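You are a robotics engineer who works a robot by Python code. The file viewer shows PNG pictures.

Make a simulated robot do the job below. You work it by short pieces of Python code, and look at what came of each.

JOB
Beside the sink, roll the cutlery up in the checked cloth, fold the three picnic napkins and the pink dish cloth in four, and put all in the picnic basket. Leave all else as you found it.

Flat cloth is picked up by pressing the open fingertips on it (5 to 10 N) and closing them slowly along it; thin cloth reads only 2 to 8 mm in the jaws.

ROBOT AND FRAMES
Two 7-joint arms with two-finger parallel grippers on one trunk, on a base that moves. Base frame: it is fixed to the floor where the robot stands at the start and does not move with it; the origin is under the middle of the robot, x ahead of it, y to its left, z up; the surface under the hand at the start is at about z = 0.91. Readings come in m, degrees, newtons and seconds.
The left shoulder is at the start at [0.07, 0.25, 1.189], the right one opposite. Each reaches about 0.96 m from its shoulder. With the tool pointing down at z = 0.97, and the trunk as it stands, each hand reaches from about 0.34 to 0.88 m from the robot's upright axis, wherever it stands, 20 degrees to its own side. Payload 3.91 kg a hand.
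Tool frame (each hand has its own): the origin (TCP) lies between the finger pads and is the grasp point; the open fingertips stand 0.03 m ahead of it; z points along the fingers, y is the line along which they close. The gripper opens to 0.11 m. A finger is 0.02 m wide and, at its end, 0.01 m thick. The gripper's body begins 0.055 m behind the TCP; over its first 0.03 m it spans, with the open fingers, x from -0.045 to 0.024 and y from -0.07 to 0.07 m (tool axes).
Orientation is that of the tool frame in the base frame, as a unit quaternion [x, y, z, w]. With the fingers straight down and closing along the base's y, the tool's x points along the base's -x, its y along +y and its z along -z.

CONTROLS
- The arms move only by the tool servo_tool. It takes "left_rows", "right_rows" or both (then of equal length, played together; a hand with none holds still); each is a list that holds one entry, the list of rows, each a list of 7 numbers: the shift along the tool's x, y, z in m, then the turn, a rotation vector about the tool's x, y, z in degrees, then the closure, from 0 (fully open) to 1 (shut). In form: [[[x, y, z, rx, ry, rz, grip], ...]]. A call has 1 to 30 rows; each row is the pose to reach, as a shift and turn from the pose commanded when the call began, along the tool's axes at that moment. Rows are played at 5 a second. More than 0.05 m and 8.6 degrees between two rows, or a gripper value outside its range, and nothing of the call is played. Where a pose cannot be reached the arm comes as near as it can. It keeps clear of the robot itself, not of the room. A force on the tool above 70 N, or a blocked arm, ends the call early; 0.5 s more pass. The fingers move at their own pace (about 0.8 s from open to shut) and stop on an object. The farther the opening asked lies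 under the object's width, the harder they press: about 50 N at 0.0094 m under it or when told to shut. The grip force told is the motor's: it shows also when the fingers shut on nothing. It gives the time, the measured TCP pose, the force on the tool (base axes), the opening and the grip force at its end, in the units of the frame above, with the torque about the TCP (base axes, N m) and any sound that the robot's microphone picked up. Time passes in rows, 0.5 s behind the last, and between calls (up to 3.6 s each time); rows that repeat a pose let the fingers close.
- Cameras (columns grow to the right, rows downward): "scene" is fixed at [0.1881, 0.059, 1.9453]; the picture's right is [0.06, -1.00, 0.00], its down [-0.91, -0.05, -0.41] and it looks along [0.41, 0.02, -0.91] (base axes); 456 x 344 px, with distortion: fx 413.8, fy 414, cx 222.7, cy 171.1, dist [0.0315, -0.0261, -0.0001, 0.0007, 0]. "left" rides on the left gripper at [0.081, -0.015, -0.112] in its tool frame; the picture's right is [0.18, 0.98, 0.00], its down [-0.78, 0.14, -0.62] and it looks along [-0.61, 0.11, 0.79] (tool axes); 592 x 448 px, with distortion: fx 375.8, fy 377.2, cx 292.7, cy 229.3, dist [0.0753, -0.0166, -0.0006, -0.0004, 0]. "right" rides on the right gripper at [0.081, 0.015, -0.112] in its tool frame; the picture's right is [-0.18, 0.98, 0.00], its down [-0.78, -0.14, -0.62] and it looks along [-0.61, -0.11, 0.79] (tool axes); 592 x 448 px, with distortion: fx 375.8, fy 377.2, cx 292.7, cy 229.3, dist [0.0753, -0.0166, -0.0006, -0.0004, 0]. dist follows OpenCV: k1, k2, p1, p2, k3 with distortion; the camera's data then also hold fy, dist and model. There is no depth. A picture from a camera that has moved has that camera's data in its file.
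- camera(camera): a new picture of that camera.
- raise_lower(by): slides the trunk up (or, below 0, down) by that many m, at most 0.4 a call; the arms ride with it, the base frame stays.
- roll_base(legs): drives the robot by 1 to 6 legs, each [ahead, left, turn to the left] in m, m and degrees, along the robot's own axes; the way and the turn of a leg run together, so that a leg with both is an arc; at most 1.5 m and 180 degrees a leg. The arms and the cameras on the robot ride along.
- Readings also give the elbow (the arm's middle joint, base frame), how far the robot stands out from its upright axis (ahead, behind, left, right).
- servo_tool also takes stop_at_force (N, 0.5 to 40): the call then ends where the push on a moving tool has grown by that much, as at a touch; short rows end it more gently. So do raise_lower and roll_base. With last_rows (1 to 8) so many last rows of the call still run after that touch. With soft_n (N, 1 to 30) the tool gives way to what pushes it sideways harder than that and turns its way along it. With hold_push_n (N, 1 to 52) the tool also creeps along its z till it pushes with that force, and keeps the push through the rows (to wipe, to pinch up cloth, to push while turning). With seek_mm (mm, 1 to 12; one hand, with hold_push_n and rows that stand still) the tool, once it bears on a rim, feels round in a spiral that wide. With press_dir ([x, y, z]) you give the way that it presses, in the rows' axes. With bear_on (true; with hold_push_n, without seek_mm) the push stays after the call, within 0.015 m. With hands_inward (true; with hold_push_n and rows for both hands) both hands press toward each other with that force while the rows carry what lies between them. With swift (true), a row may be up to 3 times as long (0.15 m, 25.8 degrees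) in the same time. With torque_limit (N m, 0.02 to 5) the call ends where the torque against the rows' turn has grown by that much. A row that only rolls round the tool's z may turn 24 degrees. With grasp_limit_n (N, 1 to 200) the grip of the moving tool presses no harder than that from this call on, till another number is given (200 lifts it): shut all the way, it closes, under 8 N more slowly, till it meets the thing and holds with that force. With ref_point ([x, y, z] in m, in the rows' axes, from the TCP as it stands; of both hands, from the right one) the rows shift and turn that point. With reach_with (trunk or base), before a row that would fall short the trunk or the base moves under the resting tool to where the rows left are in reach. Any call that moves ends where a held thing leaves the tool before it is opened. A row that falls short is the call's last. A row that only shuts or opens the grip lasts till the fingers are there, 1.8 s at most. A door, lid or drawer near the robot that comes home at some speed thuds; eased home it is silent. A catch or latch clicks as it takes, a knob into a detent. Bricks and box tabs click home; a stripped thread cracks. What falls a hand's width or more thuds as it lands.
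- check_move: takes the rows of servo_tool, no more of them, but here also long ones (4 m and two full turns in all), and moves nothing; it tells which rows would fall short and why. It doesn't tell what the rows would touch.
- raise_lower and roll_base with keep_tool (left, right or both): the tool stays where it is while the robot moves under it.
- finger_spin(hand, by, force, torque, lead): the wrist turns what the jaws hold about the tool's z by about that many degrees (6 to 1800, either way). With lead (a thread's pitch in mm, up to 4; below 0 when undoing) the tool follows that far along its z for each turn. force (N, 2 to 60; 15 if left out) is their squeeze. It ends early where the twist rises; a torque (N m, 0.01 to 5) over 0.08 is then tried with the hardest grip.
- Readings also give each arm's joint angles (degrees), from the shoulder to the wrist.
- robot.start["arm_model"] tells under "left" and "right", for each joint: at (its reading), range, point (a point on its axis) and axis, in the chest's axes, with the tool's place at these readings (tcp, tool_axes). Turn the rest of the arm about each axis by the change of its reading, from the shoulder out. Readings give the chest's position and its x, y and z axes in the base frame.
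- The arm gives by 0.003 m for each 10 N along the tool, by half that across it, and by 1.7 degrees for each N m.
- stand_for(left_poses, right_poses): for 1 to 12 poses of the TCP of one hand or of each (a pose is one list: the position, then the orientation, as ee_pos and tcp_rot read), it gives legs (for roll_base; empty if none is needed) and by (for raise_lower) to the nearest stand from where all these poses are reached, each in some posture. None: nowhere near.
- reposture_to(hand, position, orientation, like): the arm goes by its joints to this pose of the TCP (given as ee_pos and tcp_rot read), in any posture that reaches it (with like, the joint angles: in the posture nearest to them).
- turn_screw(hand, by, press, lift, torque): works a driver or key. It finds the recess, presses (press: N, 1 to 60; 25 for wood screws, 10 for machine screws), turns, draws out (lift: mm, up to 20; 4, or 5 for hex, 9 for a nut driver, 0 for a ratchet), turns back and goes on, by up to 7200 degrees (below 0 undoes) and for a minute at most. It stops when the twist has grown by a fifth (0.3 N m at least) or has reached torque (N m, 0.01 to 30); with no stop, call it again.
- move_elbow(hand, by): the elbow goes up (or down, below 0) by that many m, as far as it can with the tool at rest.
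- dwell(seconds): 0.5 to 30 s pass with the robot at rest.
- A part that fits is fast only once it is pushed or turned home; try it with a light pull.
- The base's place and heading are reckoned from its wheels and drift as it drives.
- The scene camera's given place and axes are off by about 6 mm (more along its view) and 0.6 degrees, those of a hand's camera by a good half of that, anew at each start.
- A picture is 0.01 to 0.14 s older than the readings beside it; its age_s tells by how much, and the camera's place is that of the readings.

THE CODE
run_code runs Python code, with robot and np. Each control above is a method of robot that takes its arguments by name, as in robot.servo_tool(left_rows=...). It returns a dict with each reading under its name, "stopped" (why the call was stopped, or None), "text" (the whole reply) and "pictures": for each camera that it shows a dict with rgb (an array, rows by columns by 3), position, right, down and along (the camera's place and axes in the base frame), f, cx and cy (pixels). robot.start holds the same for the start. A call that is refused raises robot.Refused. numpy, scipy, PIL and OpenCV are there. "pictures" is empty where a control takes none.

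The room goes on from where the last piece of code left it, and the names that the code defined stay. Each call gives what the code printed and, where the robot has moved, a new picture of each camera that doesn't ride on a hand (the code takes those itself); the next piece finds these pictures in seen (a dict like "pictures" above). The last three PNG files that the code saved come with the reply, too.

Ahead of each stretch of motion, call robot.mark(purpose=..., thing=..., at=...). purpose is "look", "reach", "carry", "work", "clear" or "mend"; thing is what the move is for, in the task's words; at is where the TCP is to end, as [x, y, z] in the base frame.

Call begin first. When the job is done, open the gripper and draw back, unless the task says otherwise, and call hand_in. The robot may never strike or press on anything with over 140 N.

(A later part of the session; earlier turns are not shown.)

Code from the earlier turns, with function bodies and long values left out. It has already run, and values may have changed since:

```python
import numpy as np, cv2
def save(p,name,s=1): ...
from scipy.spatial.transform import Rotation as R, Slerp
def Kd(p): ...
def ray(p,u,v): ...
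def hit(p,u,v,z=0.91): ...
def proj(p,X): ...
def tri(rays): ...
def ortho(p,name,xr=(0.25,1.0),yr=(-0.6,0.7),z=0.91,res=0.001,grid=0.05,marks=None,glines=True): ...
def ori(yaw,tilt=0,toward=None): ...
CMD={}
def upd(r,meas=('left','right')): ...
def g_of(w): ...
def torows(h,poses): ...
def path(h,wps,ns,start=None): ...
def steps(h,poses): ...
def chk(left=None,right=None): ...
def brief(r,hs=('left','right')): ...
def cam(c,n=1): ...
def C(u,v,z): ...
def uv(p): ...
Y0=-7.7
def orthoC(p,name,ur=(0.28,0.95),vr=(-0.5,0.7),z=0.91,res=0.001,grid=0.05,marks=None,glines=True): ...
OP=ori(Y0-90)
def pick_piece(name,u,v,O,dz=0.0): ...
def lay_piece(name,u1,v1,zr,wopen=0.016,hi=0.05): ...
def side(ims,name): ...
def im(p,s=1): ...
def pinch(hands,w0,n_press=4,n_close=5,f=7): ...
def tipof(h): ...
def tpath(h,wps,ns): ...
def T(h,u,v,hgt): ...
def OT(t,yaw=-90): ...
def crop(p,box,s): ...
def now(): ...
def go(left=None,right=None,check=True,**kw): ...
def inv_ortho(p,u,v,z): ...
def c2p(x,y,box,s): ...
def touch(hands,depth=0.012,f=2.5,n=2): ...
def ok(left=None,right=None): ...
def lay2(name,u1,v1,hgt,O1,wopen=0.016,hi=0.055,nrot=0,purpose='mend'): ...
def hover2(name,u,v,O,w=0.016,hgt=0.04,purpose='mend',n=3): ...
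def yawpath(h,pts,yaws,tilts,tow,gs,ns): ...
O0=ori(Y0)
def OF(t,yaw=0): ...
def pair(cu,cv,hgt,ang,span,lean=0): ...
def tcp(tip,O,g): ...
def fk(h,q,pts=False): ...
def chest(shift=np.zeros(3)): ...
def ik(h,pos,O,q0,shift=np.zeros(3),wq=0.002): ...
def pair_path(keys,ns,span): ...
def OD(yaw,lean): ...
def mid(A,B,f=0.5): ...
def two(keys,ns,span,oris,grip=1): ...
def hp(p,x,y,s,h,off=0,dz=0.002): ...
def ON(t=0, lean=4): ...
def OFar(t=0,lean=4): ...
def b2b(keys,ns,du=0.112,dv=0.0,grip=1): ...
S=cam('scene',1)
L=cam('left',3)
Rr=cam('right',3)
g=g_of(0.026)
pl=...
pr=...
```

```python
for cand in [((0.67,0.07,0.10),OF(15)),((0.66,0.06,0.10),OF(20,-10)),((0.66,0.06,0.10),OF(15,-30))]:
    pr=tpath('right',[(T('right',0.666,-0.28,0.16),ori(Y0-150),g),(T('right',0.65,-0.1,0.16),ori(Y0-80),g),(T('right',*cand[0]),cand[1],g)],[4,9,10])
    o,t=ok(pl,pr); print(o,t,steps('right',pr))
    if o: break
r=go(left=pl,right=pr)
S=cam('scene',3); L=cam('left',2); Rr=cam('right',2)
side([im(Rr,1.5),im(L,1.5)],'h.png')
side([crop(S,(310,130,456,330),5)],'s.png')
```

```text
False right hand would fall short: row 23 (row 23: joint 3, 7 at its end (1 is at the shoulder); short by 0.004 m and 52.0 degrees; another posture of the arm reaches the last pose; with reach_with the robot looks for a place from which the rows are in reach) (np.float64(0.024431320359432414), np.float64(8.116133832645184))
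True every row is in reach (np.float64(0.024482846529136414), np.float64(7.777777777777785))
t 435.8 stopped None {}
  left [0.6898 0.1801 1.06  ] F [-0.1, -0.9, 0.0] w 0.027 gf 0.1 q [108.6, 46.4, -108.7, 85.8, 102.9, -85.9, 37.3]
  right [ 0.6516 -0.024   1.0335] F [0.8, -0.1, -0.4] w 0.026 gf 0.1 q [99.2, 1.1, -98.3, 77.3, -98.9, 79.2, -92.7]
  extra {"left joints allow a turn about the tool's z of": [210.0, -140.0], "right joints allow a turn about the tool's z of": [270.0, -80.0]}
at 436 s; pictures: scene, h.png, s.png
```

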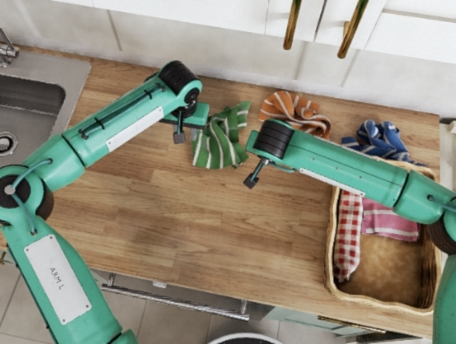

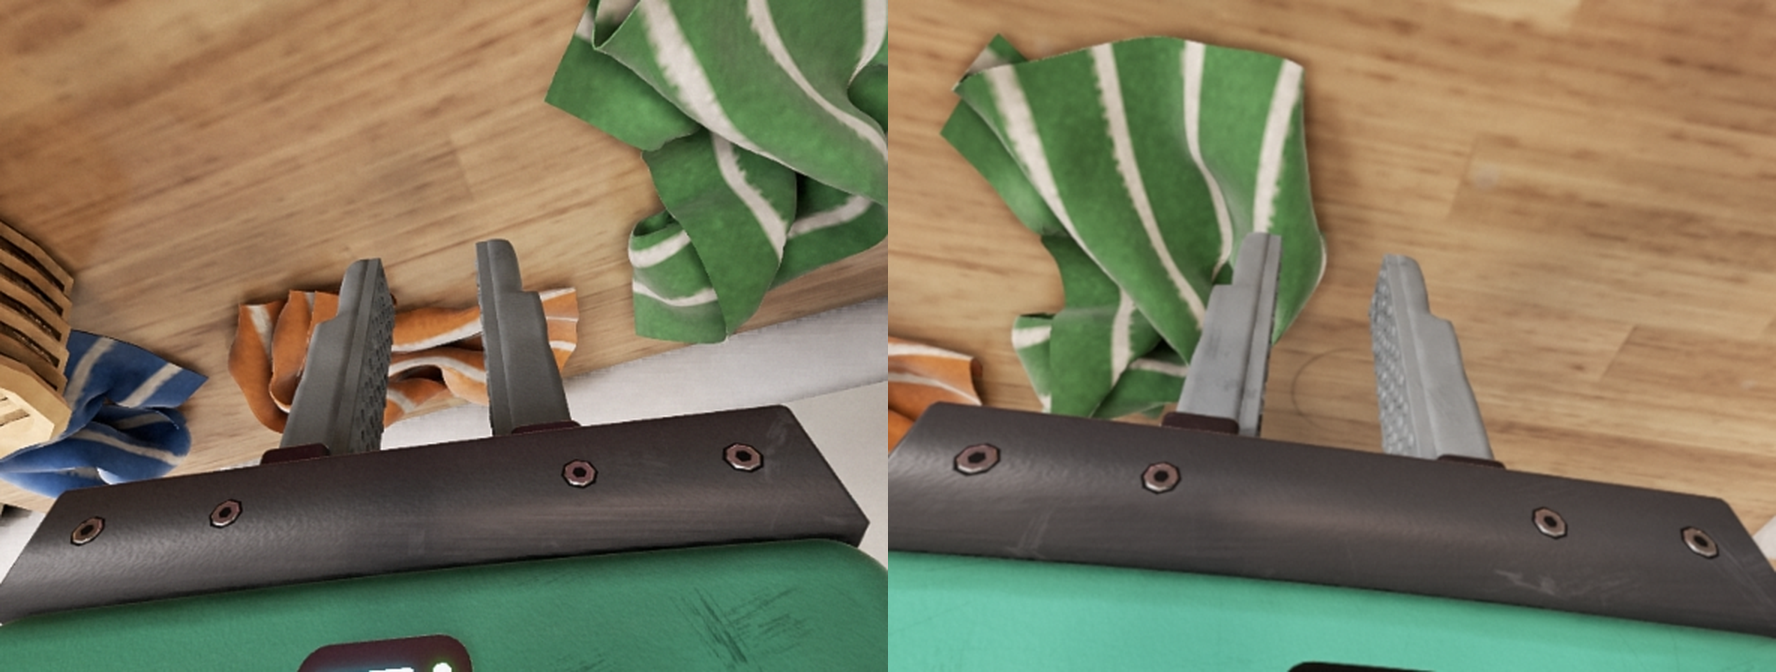

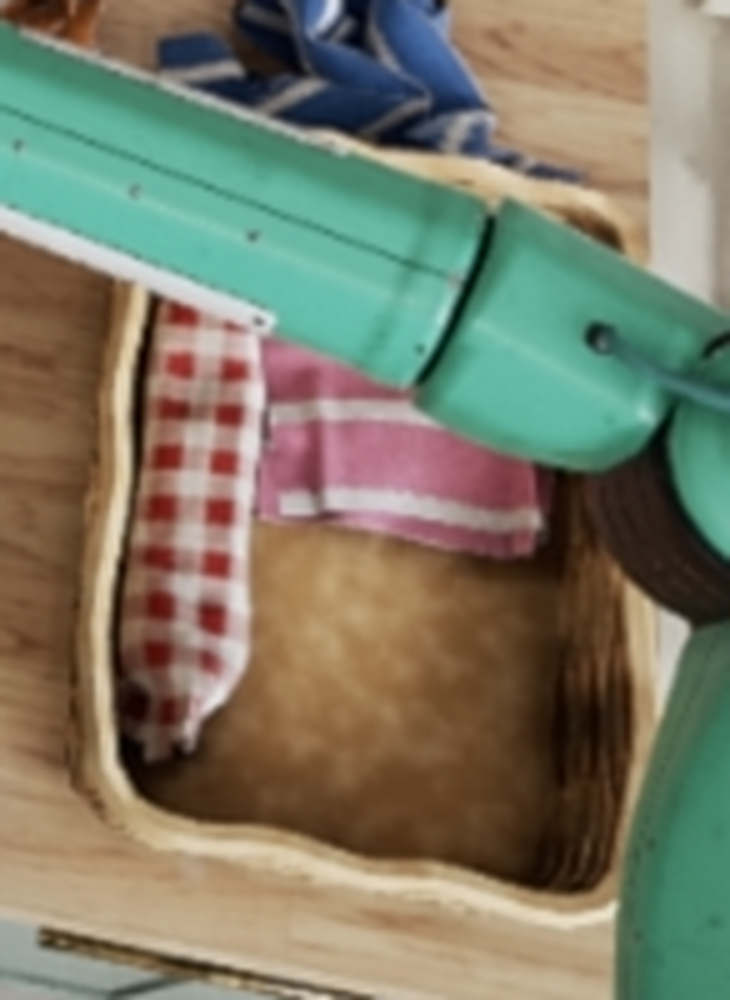

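```python
def T2(a,b,s=1.5,off=888):
    X,e=tri([ray(Rr,a[0]/s,a[1]/s),ray(L,(b[0]-off)/s,b[1]/s)]); return uv(X).round(4),round(e[0],4)
print('B',T2((545,100),(941,136)))
print('pleat',T2((594,47),(951,91)))
print('B side',T2((643,152),(1041,235)))
orthoC(L,'o1.png',ur=(0.60,0.90),vr=(0.07,0.32),res=0.0003,z=0.914)
orthoC(Rr,'o2.png',ur=(0.60,0.90),vr=(0.07,0.32),res=0.0003,z=0.9095)
```

```text
B (array([0.6902, 0.1086, 0.9159]), 0.0028)
pleat (array([0.6645, 0.1259, 0.9329]), 0.0022)
B side (array([0.73  , 0.1444, 0.9189]), 0.0021)
at 436 s; pictures: o1.png, o2.png
```

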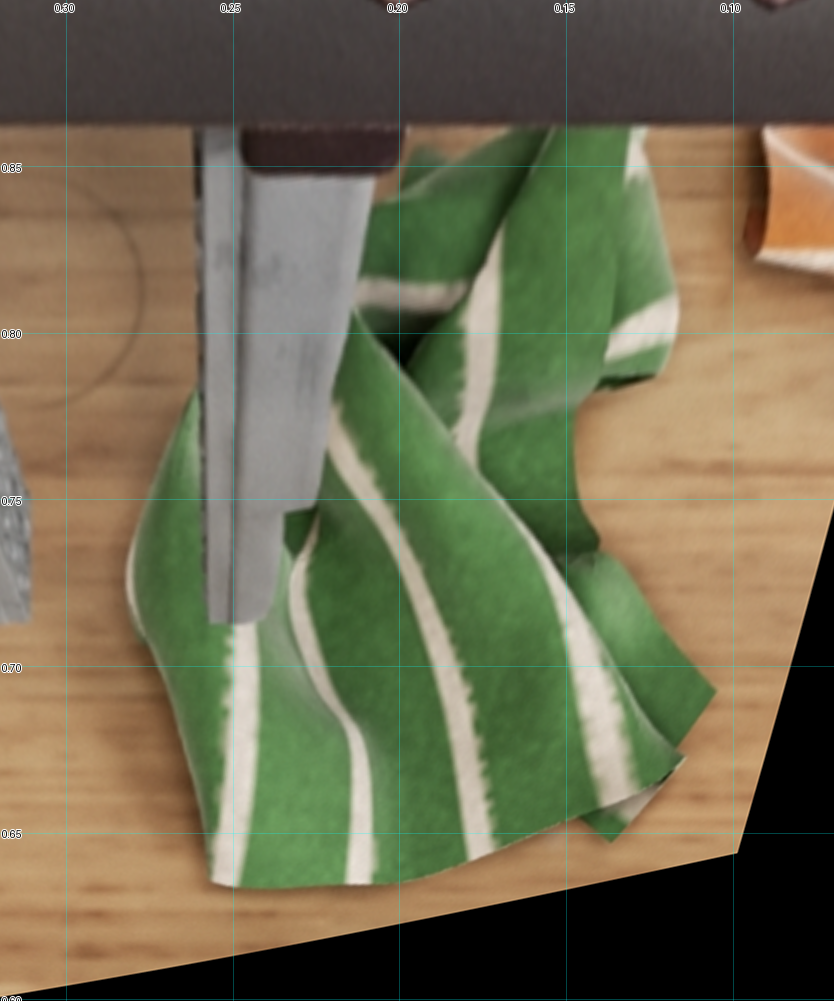

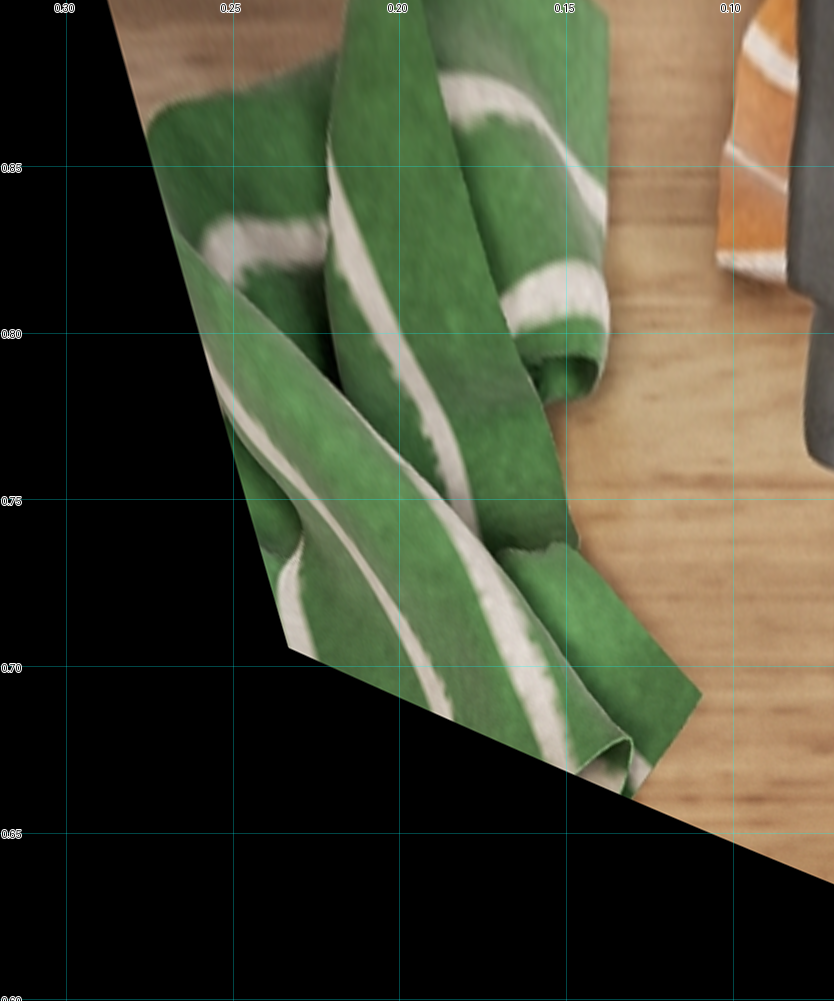

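```python
g=g_of(0.026)
B=np.array([0.691,0.109]); e1=np.array([0.775,0.63]); e2=np.array([-0.63,0.775])
c=B+0.025*e1+0.010*e2; print(c)
for tilt in (0,4,8):
    Ob=ori(Y0-51,tilt,C(0.83,0.55,0))
    pr=tpath('right',[(T('right',c[0]-0.005,c[1]-0.008,0.04),Ob,g),(T('right',c[0],c[1],0.003),Ob,g)],[6,3])
    pl=tpath('left',[(T('left',0.55,0.40,0.14),OD(-45,20),g)],[9])
    print(tilt,ok(pl,pr))
side([crop(Rr,(330,0,592,260),3.5)],'h.png')
```

```text
[0.704075 0.1325  ]
0 (False, 'right hand would fall short: row 8, 9 (row 8: joint 2 at its end (1 is at the shoulder); short by 0.013 m and 0.0 degrees; no clear posture reaches the last pose from here; it does with the base 0.1 m ahead and 0.0 to the left; it does with the tool turned by [29.0, -7.0, 0.0] degrees about the base axes; with reach_with the robot looks for a place from which the rows are in reach)')
4 (True, 'every row is in reach')
8 (True, 'every row is in reach')
at 436 s; pictures: scene, h.png
```

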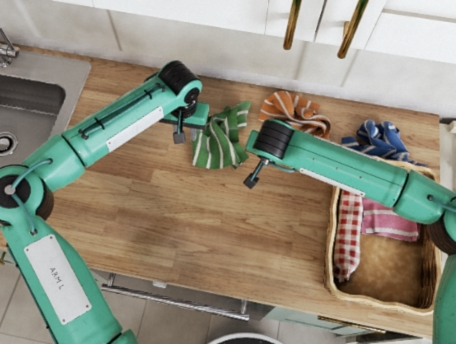

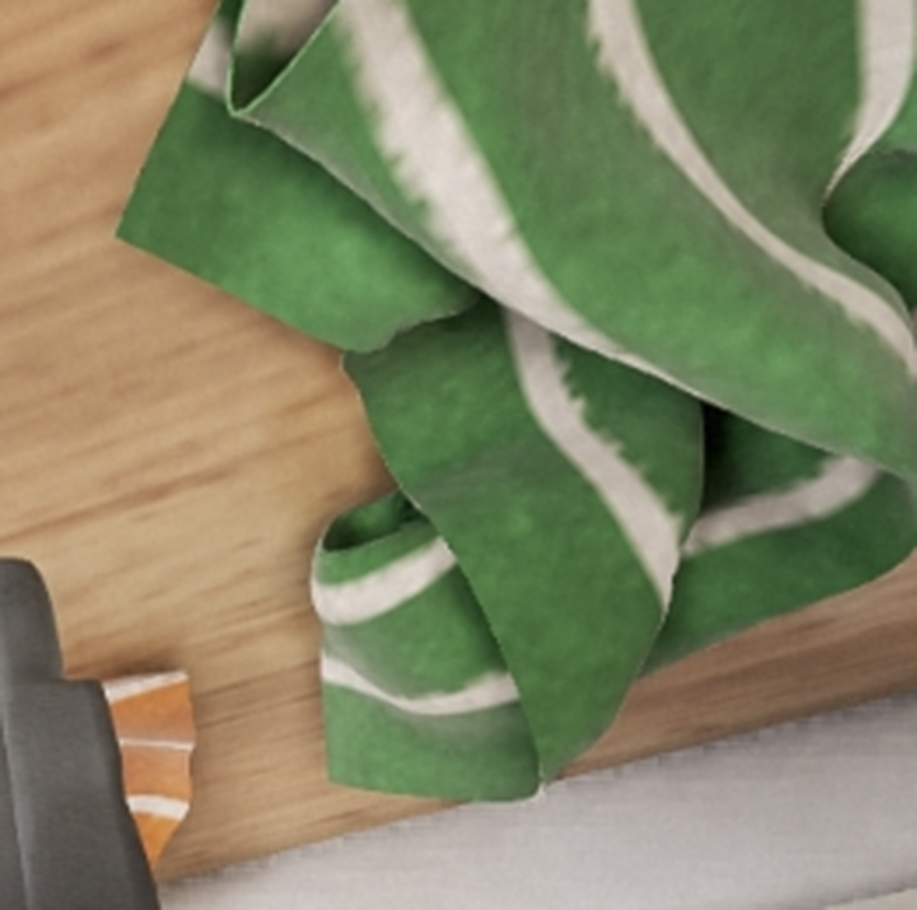

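```python
c=B+0.025*e1+0.012*e2
for tilt in (3,5,7,9):
    Ob=ori(Y0-51,tilt,C(-0.45,0.89,0))
    pr=tpath('right',[(T('right',c[0]-0.002,c[1]-0.010,0.04),Ob,g),(T('right',c[0],c[1]-0.002,0.015),Ob,g),(T('right',c[0],c[1],0.002),Ob,g)],[6,2,2])
    pl=tpath('left',[(T('left',0.55,0.40,0.14),OD(-45,20),g)],[8])
    o,t=ok(pl,pr); print(tilt,o,t[:150])
    if o: break
if o:
    robot.mark(purpose='reach',thing='green napkin',at=list(pr[-1][0]))
    r=go(left=pl,right=pr[:8])
    Rr=cam('right',2); side([im(Rr,1.6)],'h.png')
    orthoC(Rr,'o2.png',ur=(0.63,0.80),vr=(0.05,0.22),res=0.0002,z=0.9095,grid=0.01)
```

```text
3 False right hand would fall short: row 9, 10 (row 9: joint 2 at its end (1 is at the shoulder); short by 0.009 m and 0.0 degrees; no clear posture reaches t
5 False right hand would fall short: row 10 (row 10: joint 2 at its end (1 is at the shoulder); short by 0.006 m and 0.0 degrees; the last pose is in reach wi
7 True every row is in reach
t 438.0 stopped None {}
  left [0.5912 0.3309 1.0789] F [-0.1, -0.8, 0.1] w 0.027 gf 0.0 q [111.2, 80.7, -102.9, 106.4, 101.8, -77.7, -19.0]
  right [0.7166 0.0369 0.9492] F [0.6, 0.1, -0.5] w 0.026 gf 0.2 q [86.2, -22.4, -91.8, 21.1, -84.2, 84.5, -86.3]
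  extra {"left joints allow a turn about the tool's z of": [150.0, -190.0], "right joints allow a turn about the tool's z of": [260.0, -80.0]}
at 438 s; pictures: scene, h.png, o2.png
```

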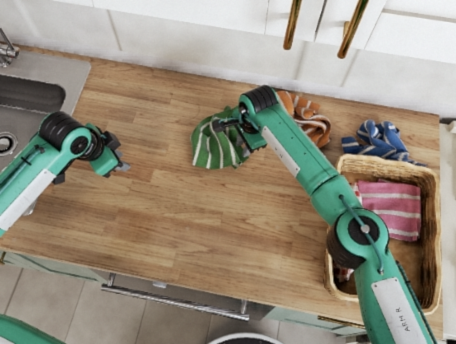

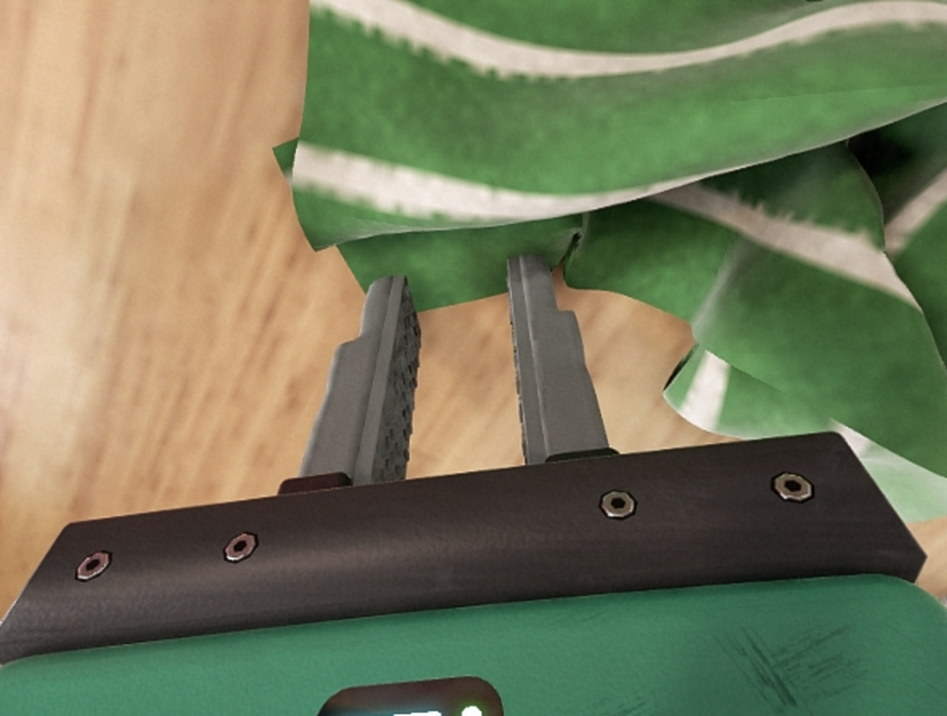

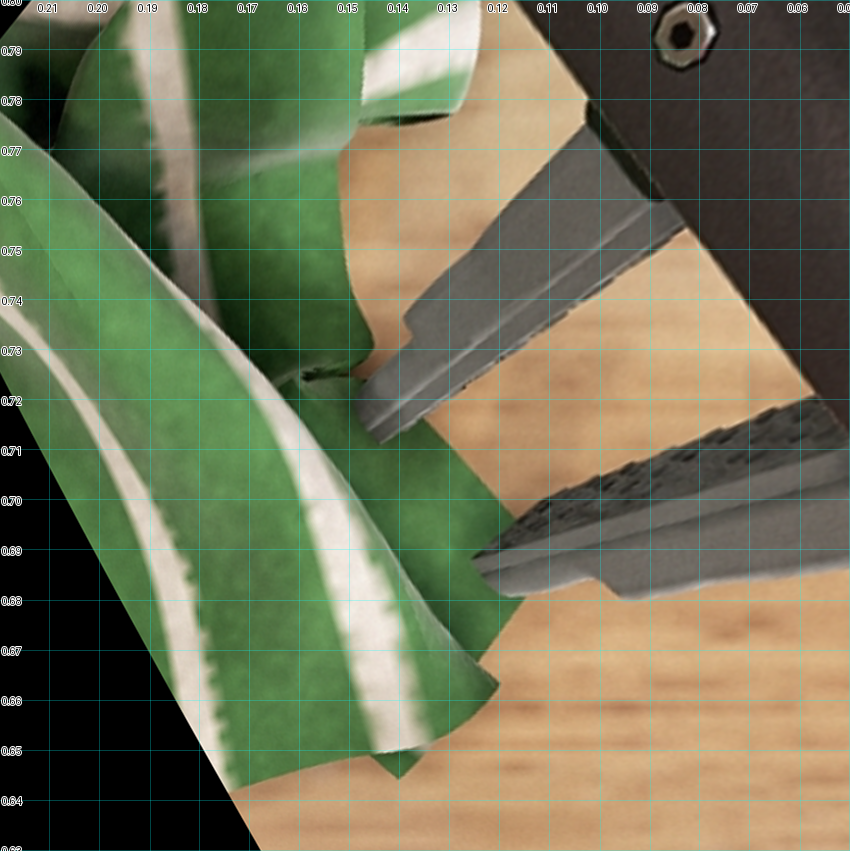

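```python
c2=c+0.001*e2
pr=tpath('right',[(T('right',c2[0],c2[1],0.002),Ob,g)],[2])
r=go(right=pr)
Rr=cam('right',2); a=im(Rr,1.3)
r=pinch(['right'],0.026,n_press=1,n_close=2,f=7)
Rr=cam('right',2); side([a,im(Rr,1.3)],'h.png')
```

```text
t 438.9 stopped None {}
  right [0.7147 0.0391 0.9402] F [2.3, 0.7, 8.2] w 0.0258 gf 0.1 q [85.3, -23.0, -92.1, 20.2, -84.5, 83.9, -86.7]
  extra {"right joints allow a turn about the tool's z of": [260.0, -80.0]}
t 440.4 stopped None {}
  right [0.7142 0.0391 0.9399] F [0.3, -0.9, 7.0] w 0.0 gf 38.8 q [85.4, -23.0, -92.2, 20.4, -84.6, 84.0, -86.4]
  extra {'left_mean force': [-0.14, -0.99, 0.05], 'right_mean force': [0.5, -0.47, 6.97], "right joints allow a turn about the tool's z of": [260.0, -80.0]}
at 440 s; pictures: scene, h.png
```

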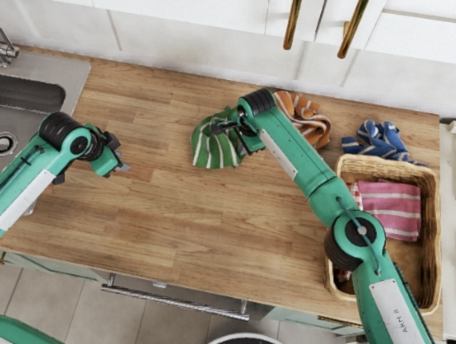

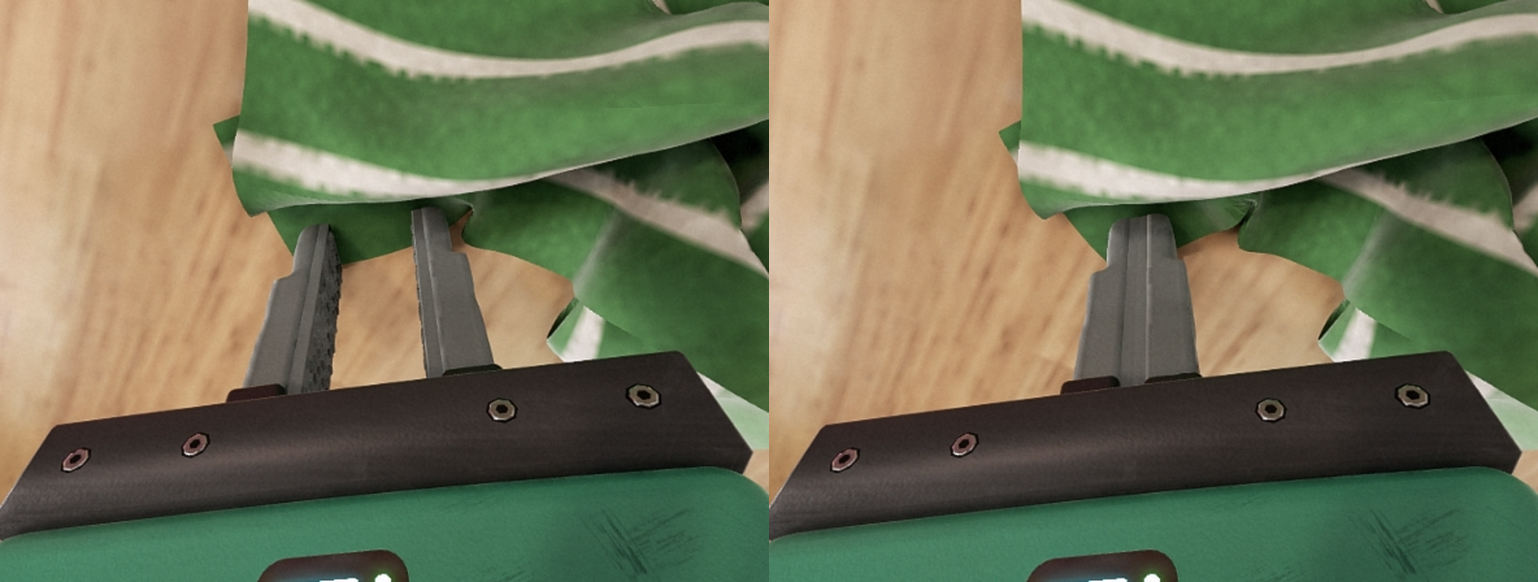

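```python
p,O=np.array(r['right_ee_pos']),R.from_quat(r['right_tcp_rot'])
for z in (0.9095,0.912,0.915):
  for x,y in [(1100-769,262),(1200-769,244),(1065-769,215)]:
    X=hit(Rr,x/1.3,y/1.3,z); print(z,(x,y),O.inv().apply(X-p).round(4),uv(X).round(4))
# where do the tip corners project
for q in [(0.01,0,0.03),(-0.01,0,0.03),(0.005,0,0.03),(0,0,0.03)]:
    print(q,(proj(Rr,p+O.apply(q))*1.3).round(0))
print(uv(p+O.apply([0,0,0.03])))
```

```text
0.9095 (331, 262) [-0.0086 -0.0188  0.0292] [0.6916 0.119  0.9095]
0.9095 (431, 244) [-0.008   0.0161  0.03  ] [0.7184 0.1414 0.9095]
0.9095 (296, 215) [ 0.0101 -0.0261  0.0312] [0.6742 0.129  0.9095]
0.912 (331, 262) [-0.0071 -0.0183  0.0269] [0.6912 0.1203 0.912 ]
0.912 (431, 244) [-0.0066  0.0161  0.0277] [0.7176 0.1423 0.912 ]
0.912 (296, 215) [ 0.0112 -0.0254  0.0289] [0.6741 0.1301 0.912 ]
0.915 (331, 262) [-0.0053 -0.0176  0.0241] [0.6908 0.1218 0.915 ]
0.915 (431, 244) [-0.0048  0.0161  0.0248] [0.7166 0.1434 0.915 ]
0.915 (296, 215) [ 0.0126 -0.0246  0.026 ] [0.674  0.1314 0.915 ]
(0.01, 0, 0.03) [[374. 204.]]
(-0.01, 0, 0.03) [[385. 256.]]
(0.005, 0, 0.03) [[377. 218.]]
(0, 0, 0.03) [[380. 231.]]
[0.70083264 0.13749526 0.91010376]
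at 440 s; pictures: none, as the robot has not moved
```

```python
robot.mark(purpose='mend',thing='green napkin',at=list(T('right',c2[0],c2[1],0.034)))
g=g_of(0.026)
pr=tpath('right',[(T('right',c2[0],c2[1]-0.002,0.012),Ob,g_of(0.008)),(T('right',c2[0],c2[1]-0.002,0.018),Ob,g)],[1,1])
r=go(right=pr)
keepR=CMD['right']
r=robot.roll_base(legs=[[0,0.06,0]],keep_tool='right'); upd(r); print(r['stopped'],r['robot x, y, heading'],uv(tipof('right')),uv(tipof('left')))
Rr=cam('right',2)
orthoC(Rr,'o2.png',ur=(0.63,0.80),vr=(0.05,0.22),res=0.0002,z=0.9095,grid=0.01)
```

```text
t 441.3 stopped None {}
  right [0.715  0.0351 0.9536] F [0.8, 0.3, -0.5] w 0.026 gf 0.0 q [86.5, -21.2, -91.6, 23.4, -84.1, 84.7, -85.3]
  extra {"right joints allow a turn about the tool's z of": [250.0, -80.0]}
None [-0.0024, 0.0135, -8.0] [0.7013584  0.13014184 0.92333403] [0.54947399 0.45780186 1.05101418]
at 443 s; pictures: scene, o2.png
```

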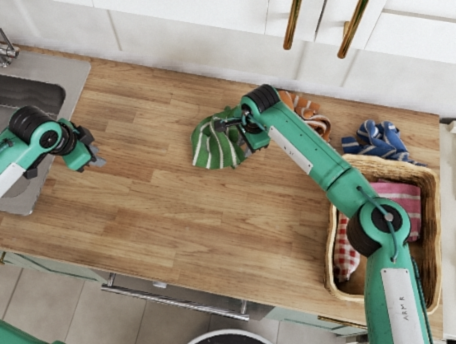

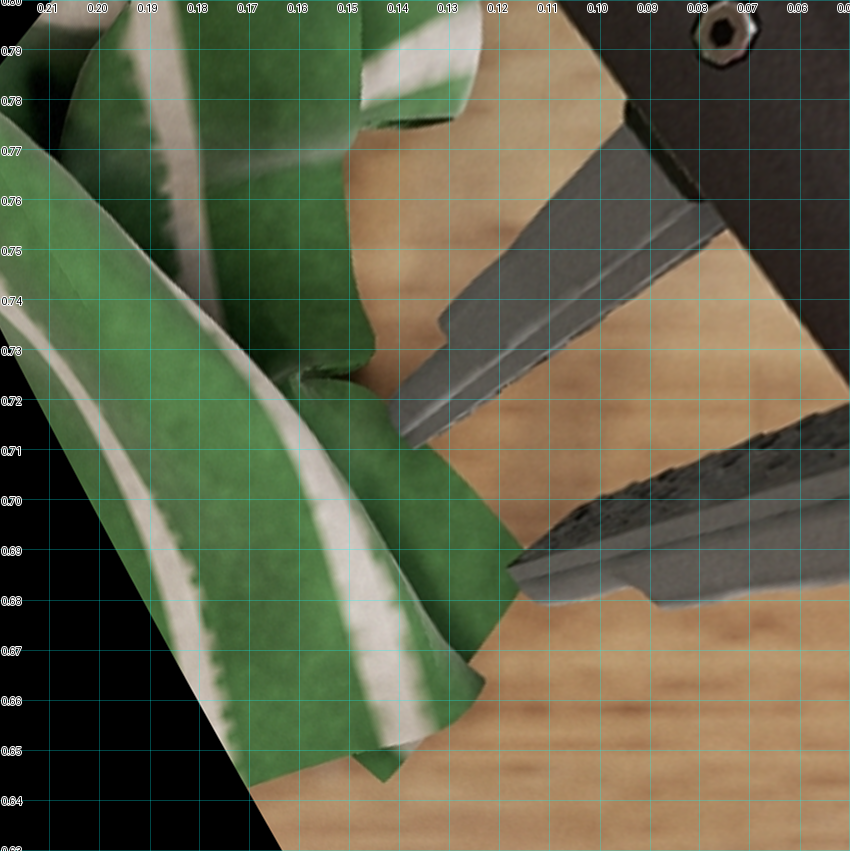

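```python
Ob=ori(Y0-51)
pr=tpath('right',[(T('right',0.699,0.139,0.008),Ob,g),(T('right',0.6985,0.1405,0.0025),Ob,g)],[2,1])
r=go(right=pr)
Rr=cam('right',2); a=im(Rr,1.3)
r=pinch(['right'],0.026,n_press=1,n_close=3,f=7)
Rr=cam('right',2); side([a,im(Rr,1.3)],'h.png')
```

```text
t 444.8 stopped None {}
  right [0.711  0.0428 0.9405] F [0.7, 0.1, -0.6] w 0.026 gf 0.0 q [86.3, -10.9, -93.5, 42.0, -90.3, 85.2, -76.4]
  extra {"right joints allow a turn about the tool's z of": [250.0, -90.0]}
t 451.3 stopped None {}
  right [0.7109 0.0436 0.9393] F [1.7, -0.1, 5.6] w 0.0 gf 5.2 q [86.1, -11.2, -93.6, 41.5, -90.3, 85.1, -76.6]
  extra {'left_mean force': [0.05, -0.85, 0.12], 'right_mean force': [0.61, -0.2, 6.58], "right joints allow a turn about the tool's z of": [250.0, -90.0]}
at 451 s; pictures: scene, h.png
```

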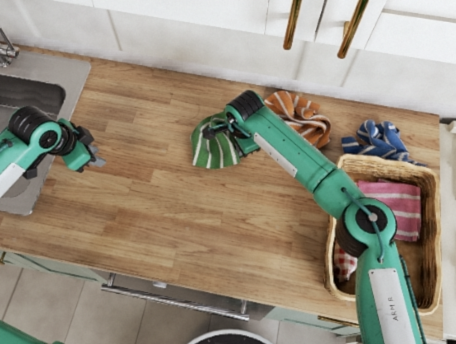

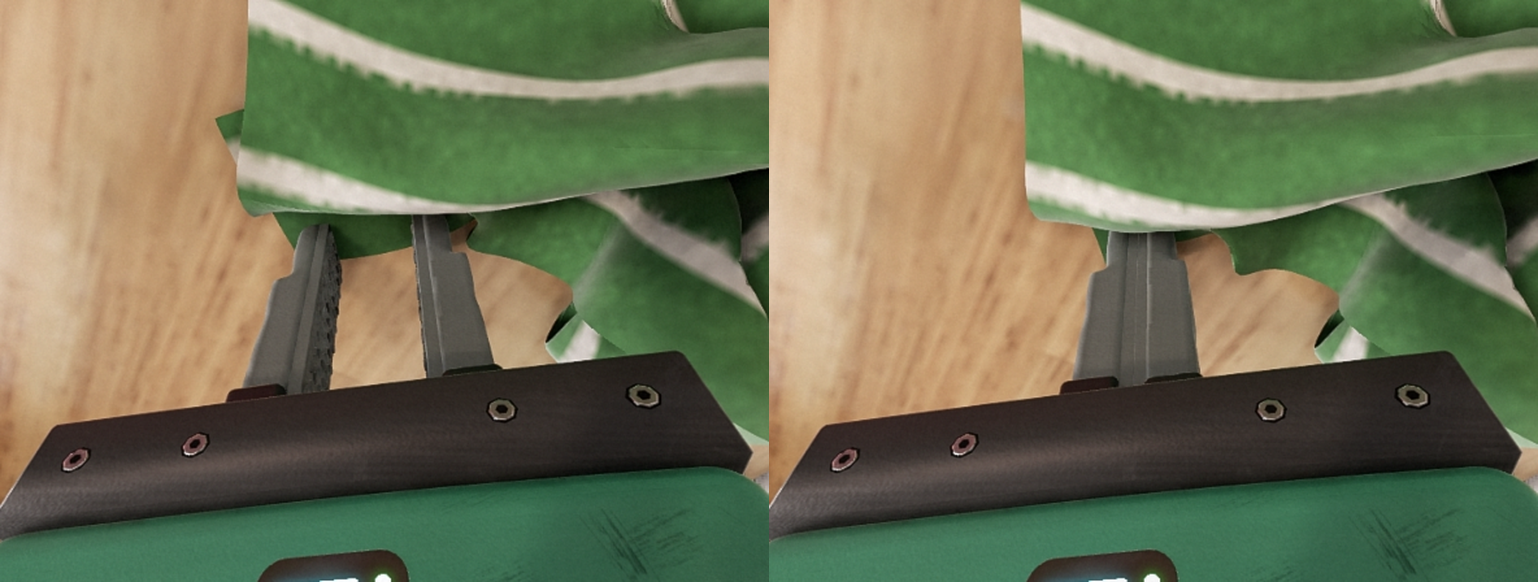

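```python
pr=tpath('right',[(T('right',0.700,0.136,0.012),Ob,1),(T('right',0.705,0.118,0.035),Ob,1)],[1,2])
r=go(right=pr)
Rr=cam('right',2); L=cam('left',2); side([im(Rr,1.5),im(L,1.2)],'h.png')
orthoC(Rr,'o2.png',ur=(0.63,0.80),vr=(0.05,0.22),res=0.0002,z=0.9095,grid=0.01)
```

```text
t 452.4 stopped None {}
  right [0.7144 0.0222 0.9695] F [1.1, 0.3, -0.3] w 0.0 gf 5.1 q [88.6, -7.8, -92.6, 45.5, -89.5, 86.9, -76.1]
  extra {"right joints allow a turn about the tool's z of": [250.0, -90.0]}
at 452 s; pictures: scene, h.png, o2.png
```

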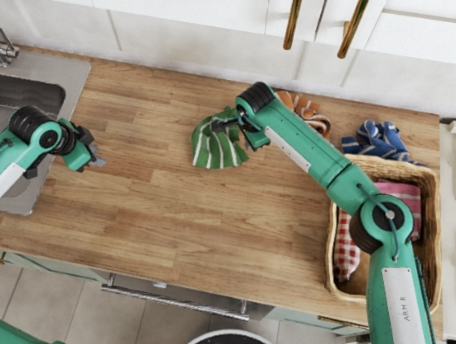

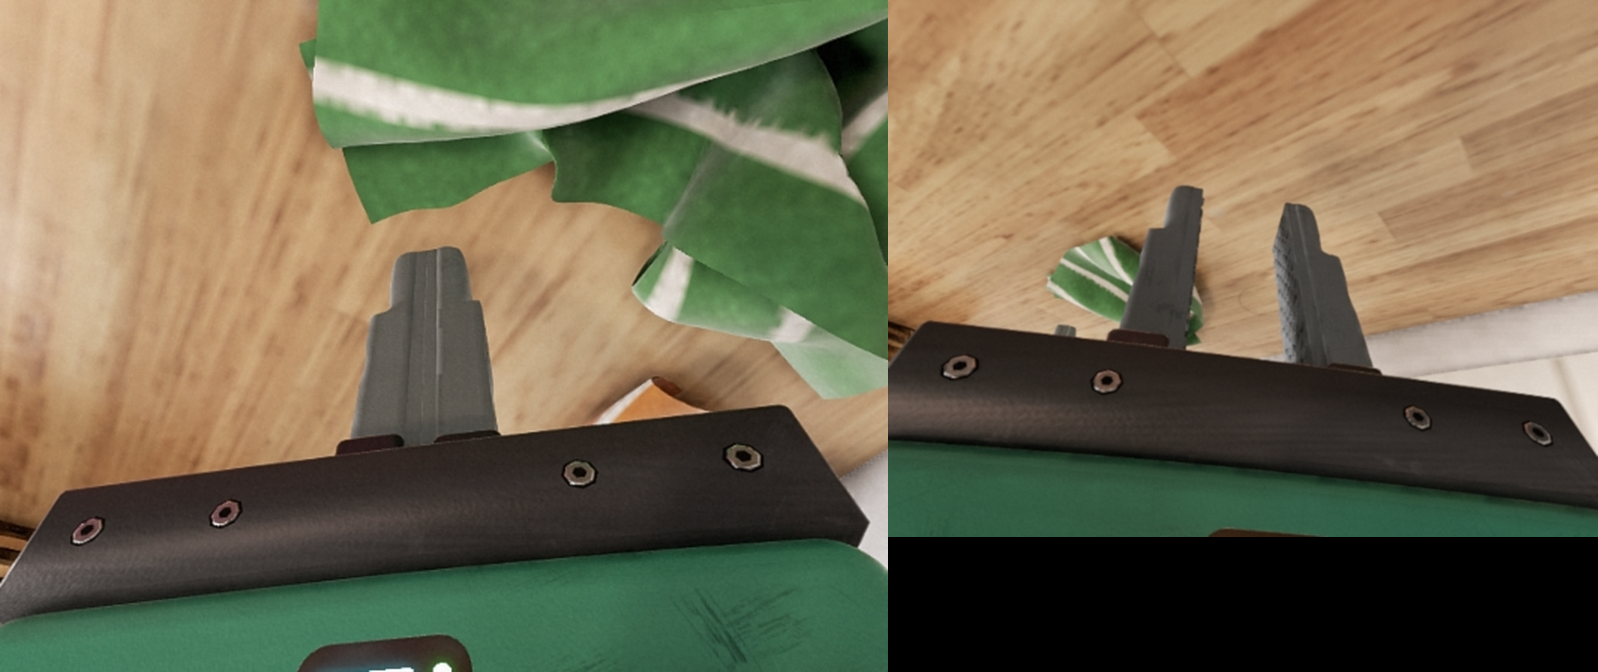

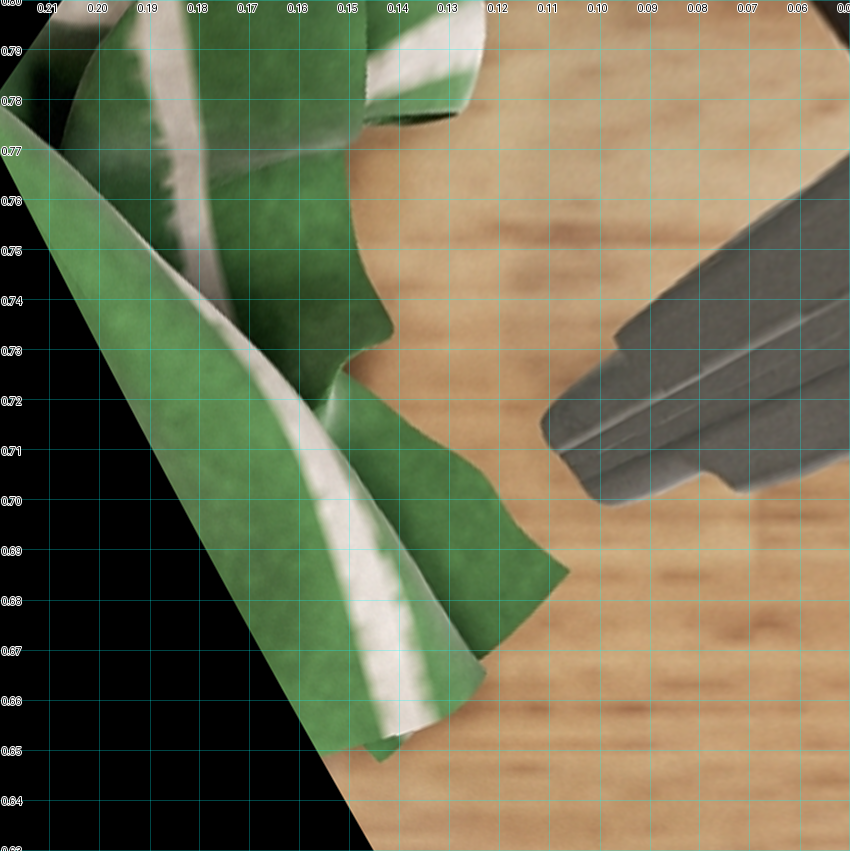

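```python
g=g_of(0.033); Ob=ori(Y0-44)
pr=tpath('right',[(T('right',0.706,0.127,0.011),Ob,g),(T('right',0.6985,0.1365,0.006),Ob,g),(T('right',0.6985,0.1365,0.0005),Ob,g)],[3,1,1])
r=go(right=pr)
Rr=cam('right',2); a=im(Rr,1.3)
r=pinch(['right'],0.033,n_press=2,n_close=6,f=8)
Rr=cam('right',2); side([a,im(Rr,1.3)],'h.png')
```

```text
t 453.7 stopped None {}
  right [0.7101 0.0411 0.9392] F [2.4, 0.8, 7.4] w 0.0332 gf 0.1 q [86.2, -10.6, -93.7, 42.4, -90.4, 85.0, -83.1]
  extra {"right joints allow a turn about the tool's z of": [250.0, -80.0]}
t 461.5 stopped None {}
  right [0.7104 0.0414 0.9391] F [1.9, -0.3, 8.3] w 0.0018 gf 49.9 q [86.2, -10.6, -93.7, 42.3, -90.4, 84.9, -83.4]
  extra {'left_mean force': [-0.03, -0.84, 0.06], 'right_mean force': [1.56, 0.07, 8.15], "right joints allow a turn about the tool's z of": [250.0, -80.0]}
at 462 s; pictures: scene, h.png
```

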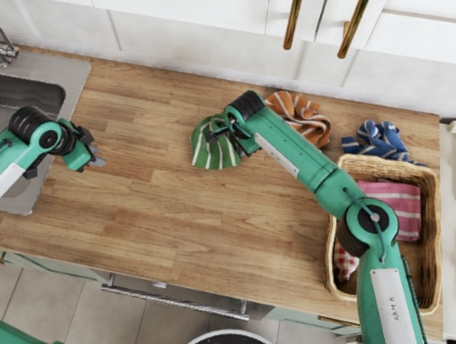

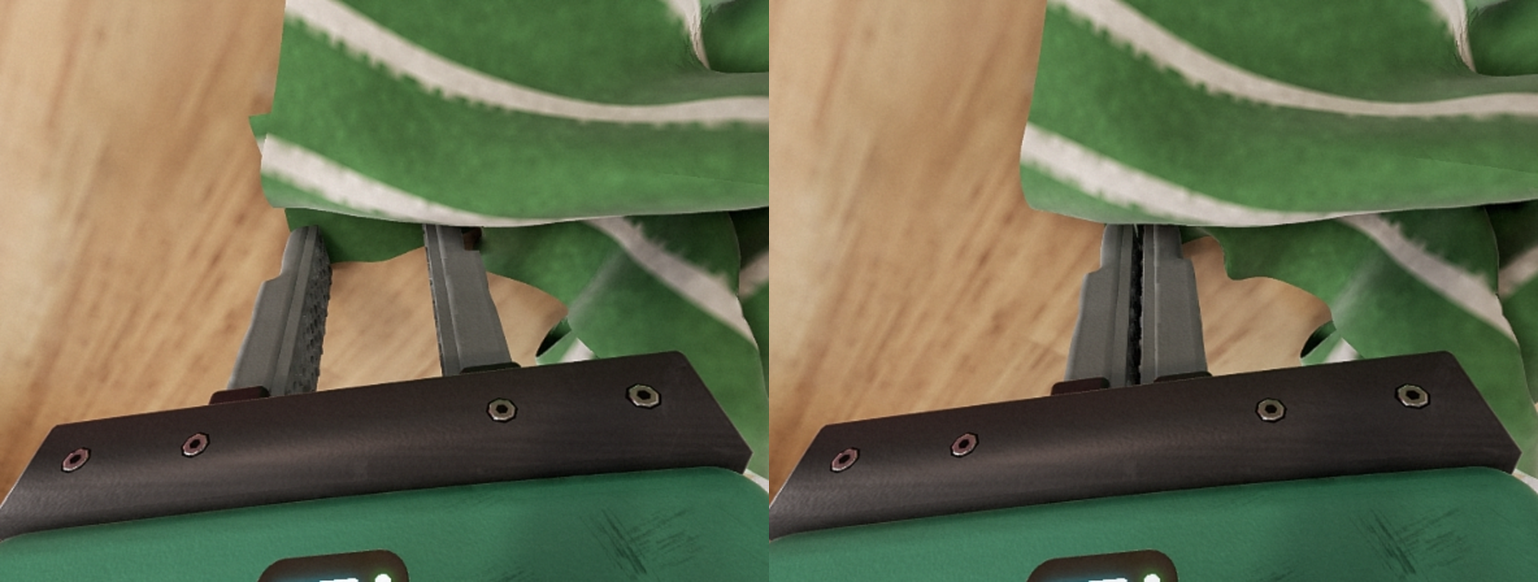

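```python
robot.mark(purpose='work',thing='green napkin',at=list(T('right',0.42,0.08,0.40)))
pr=tpath('right',[(T('right',0.69,0.12,0.05),Ob,1),(T('right',0.58,0.09,0.20),ori(Y0-65),1),(T('right',0.44,0.08,0.27),ori(Y0-85),1),(T('right',0.42,0.08,0.37),OP,1)],[3,6,5,4])
pl=tpath('left',[(T('left',0.43,0.33,0.20),OD(-90,80),g_of(0.04))],[18])
chk(pl,pr)
r=go(left=pl,right=pr)
S=cam('scene',1); L=cam('left',1); Rr=cam('right',1)
side([im(Rr,1.4),im(L,1.4)],'h.png'); side([crop(S,(120,120,340,320),4)],'s.png')
```

```text
left 18 rows, max step 0.009 m 4.1 deg
right 18 rows, max step 0.036 m 4.0 deg
every row is in reach
t 466.3 stopped None {}
  left [0.4752 0.302  1.1164] F [0.0, -0.7, -0.3] w 0.039 gf 0.1 q [144.8, 95.1, -147.0, 113.4, 163.4, -68.6, -85.7]
  right [0.4264 0.0245 1.3041] F [1.0, 0.2, -0.9] w 0.0018 gf 50.6 q [123.3, 8.6, -80.5, 92.5, -55.8, 101.4, -0.3]
  extra {"left joints allow a turn about the tool's z of": [80.0, -250.0], "right joints allow a turn about the tool's z of": [220.0, -180.0]}
at 467 s; pictures: scene, h.png, s.png
```

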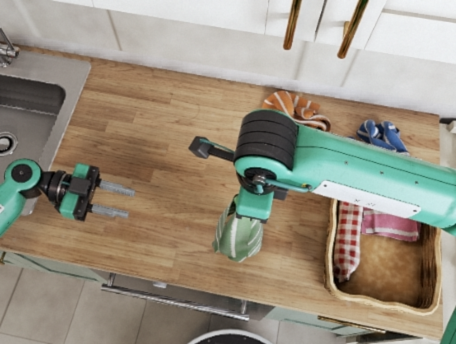

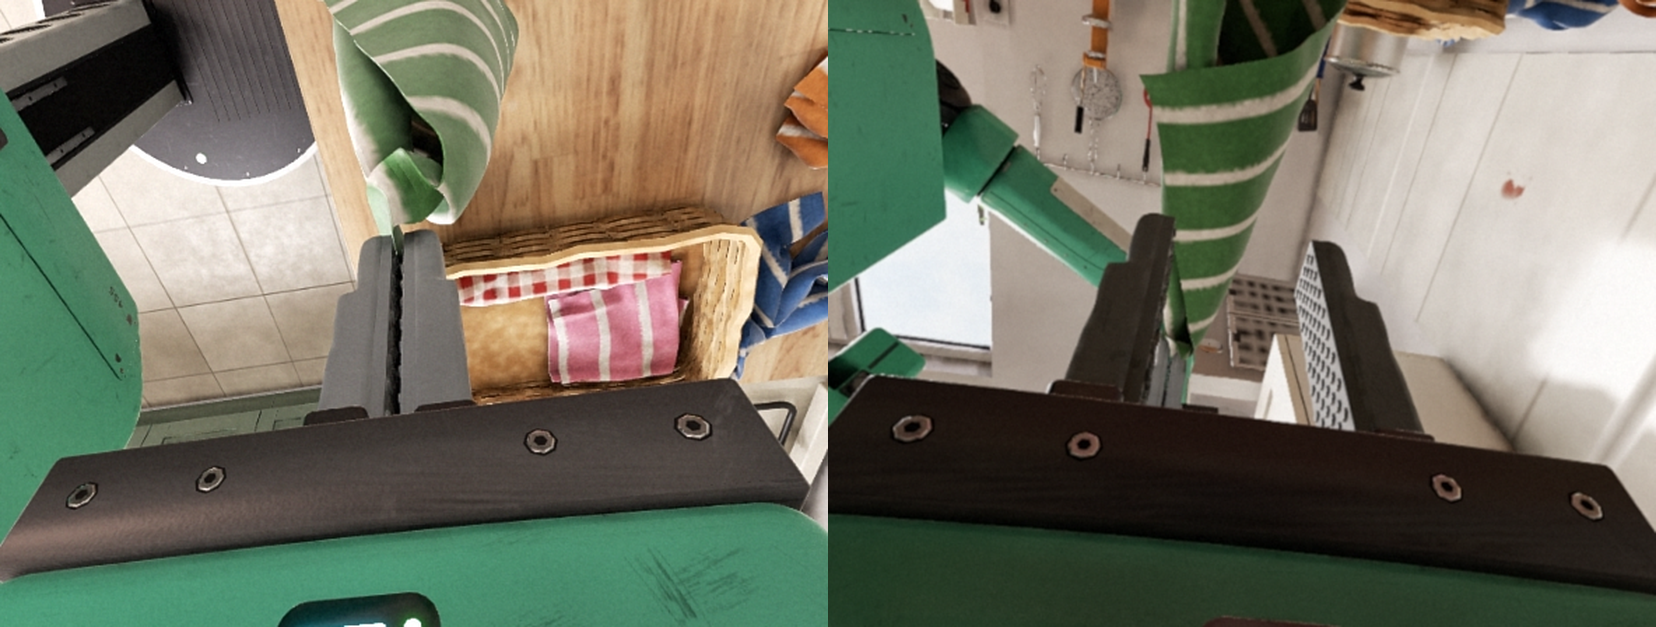

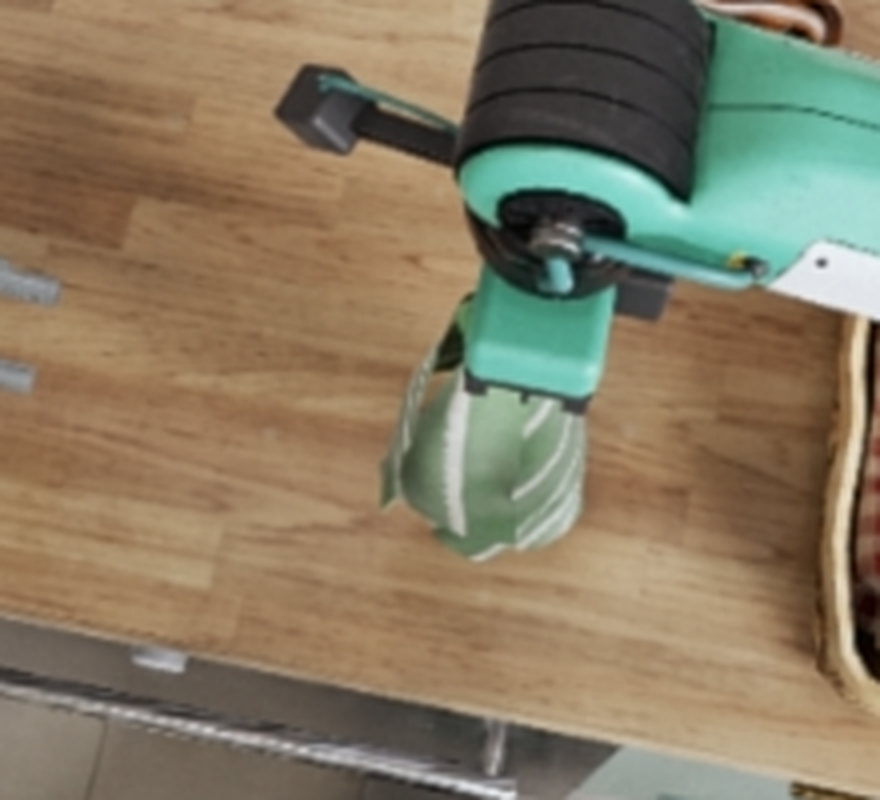

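```python
S=cam('scene',3); L=cam('left',2); Rr=cam('right',2)
side([crop(Rr,(200,0,400,200),4),crop(L,(190,0,400,280),3)],'h.png'); side([crop(S,(195,180,285,275),9)],'s.png')
```

```text
at 468 s; pictures: h.png, s.png
```

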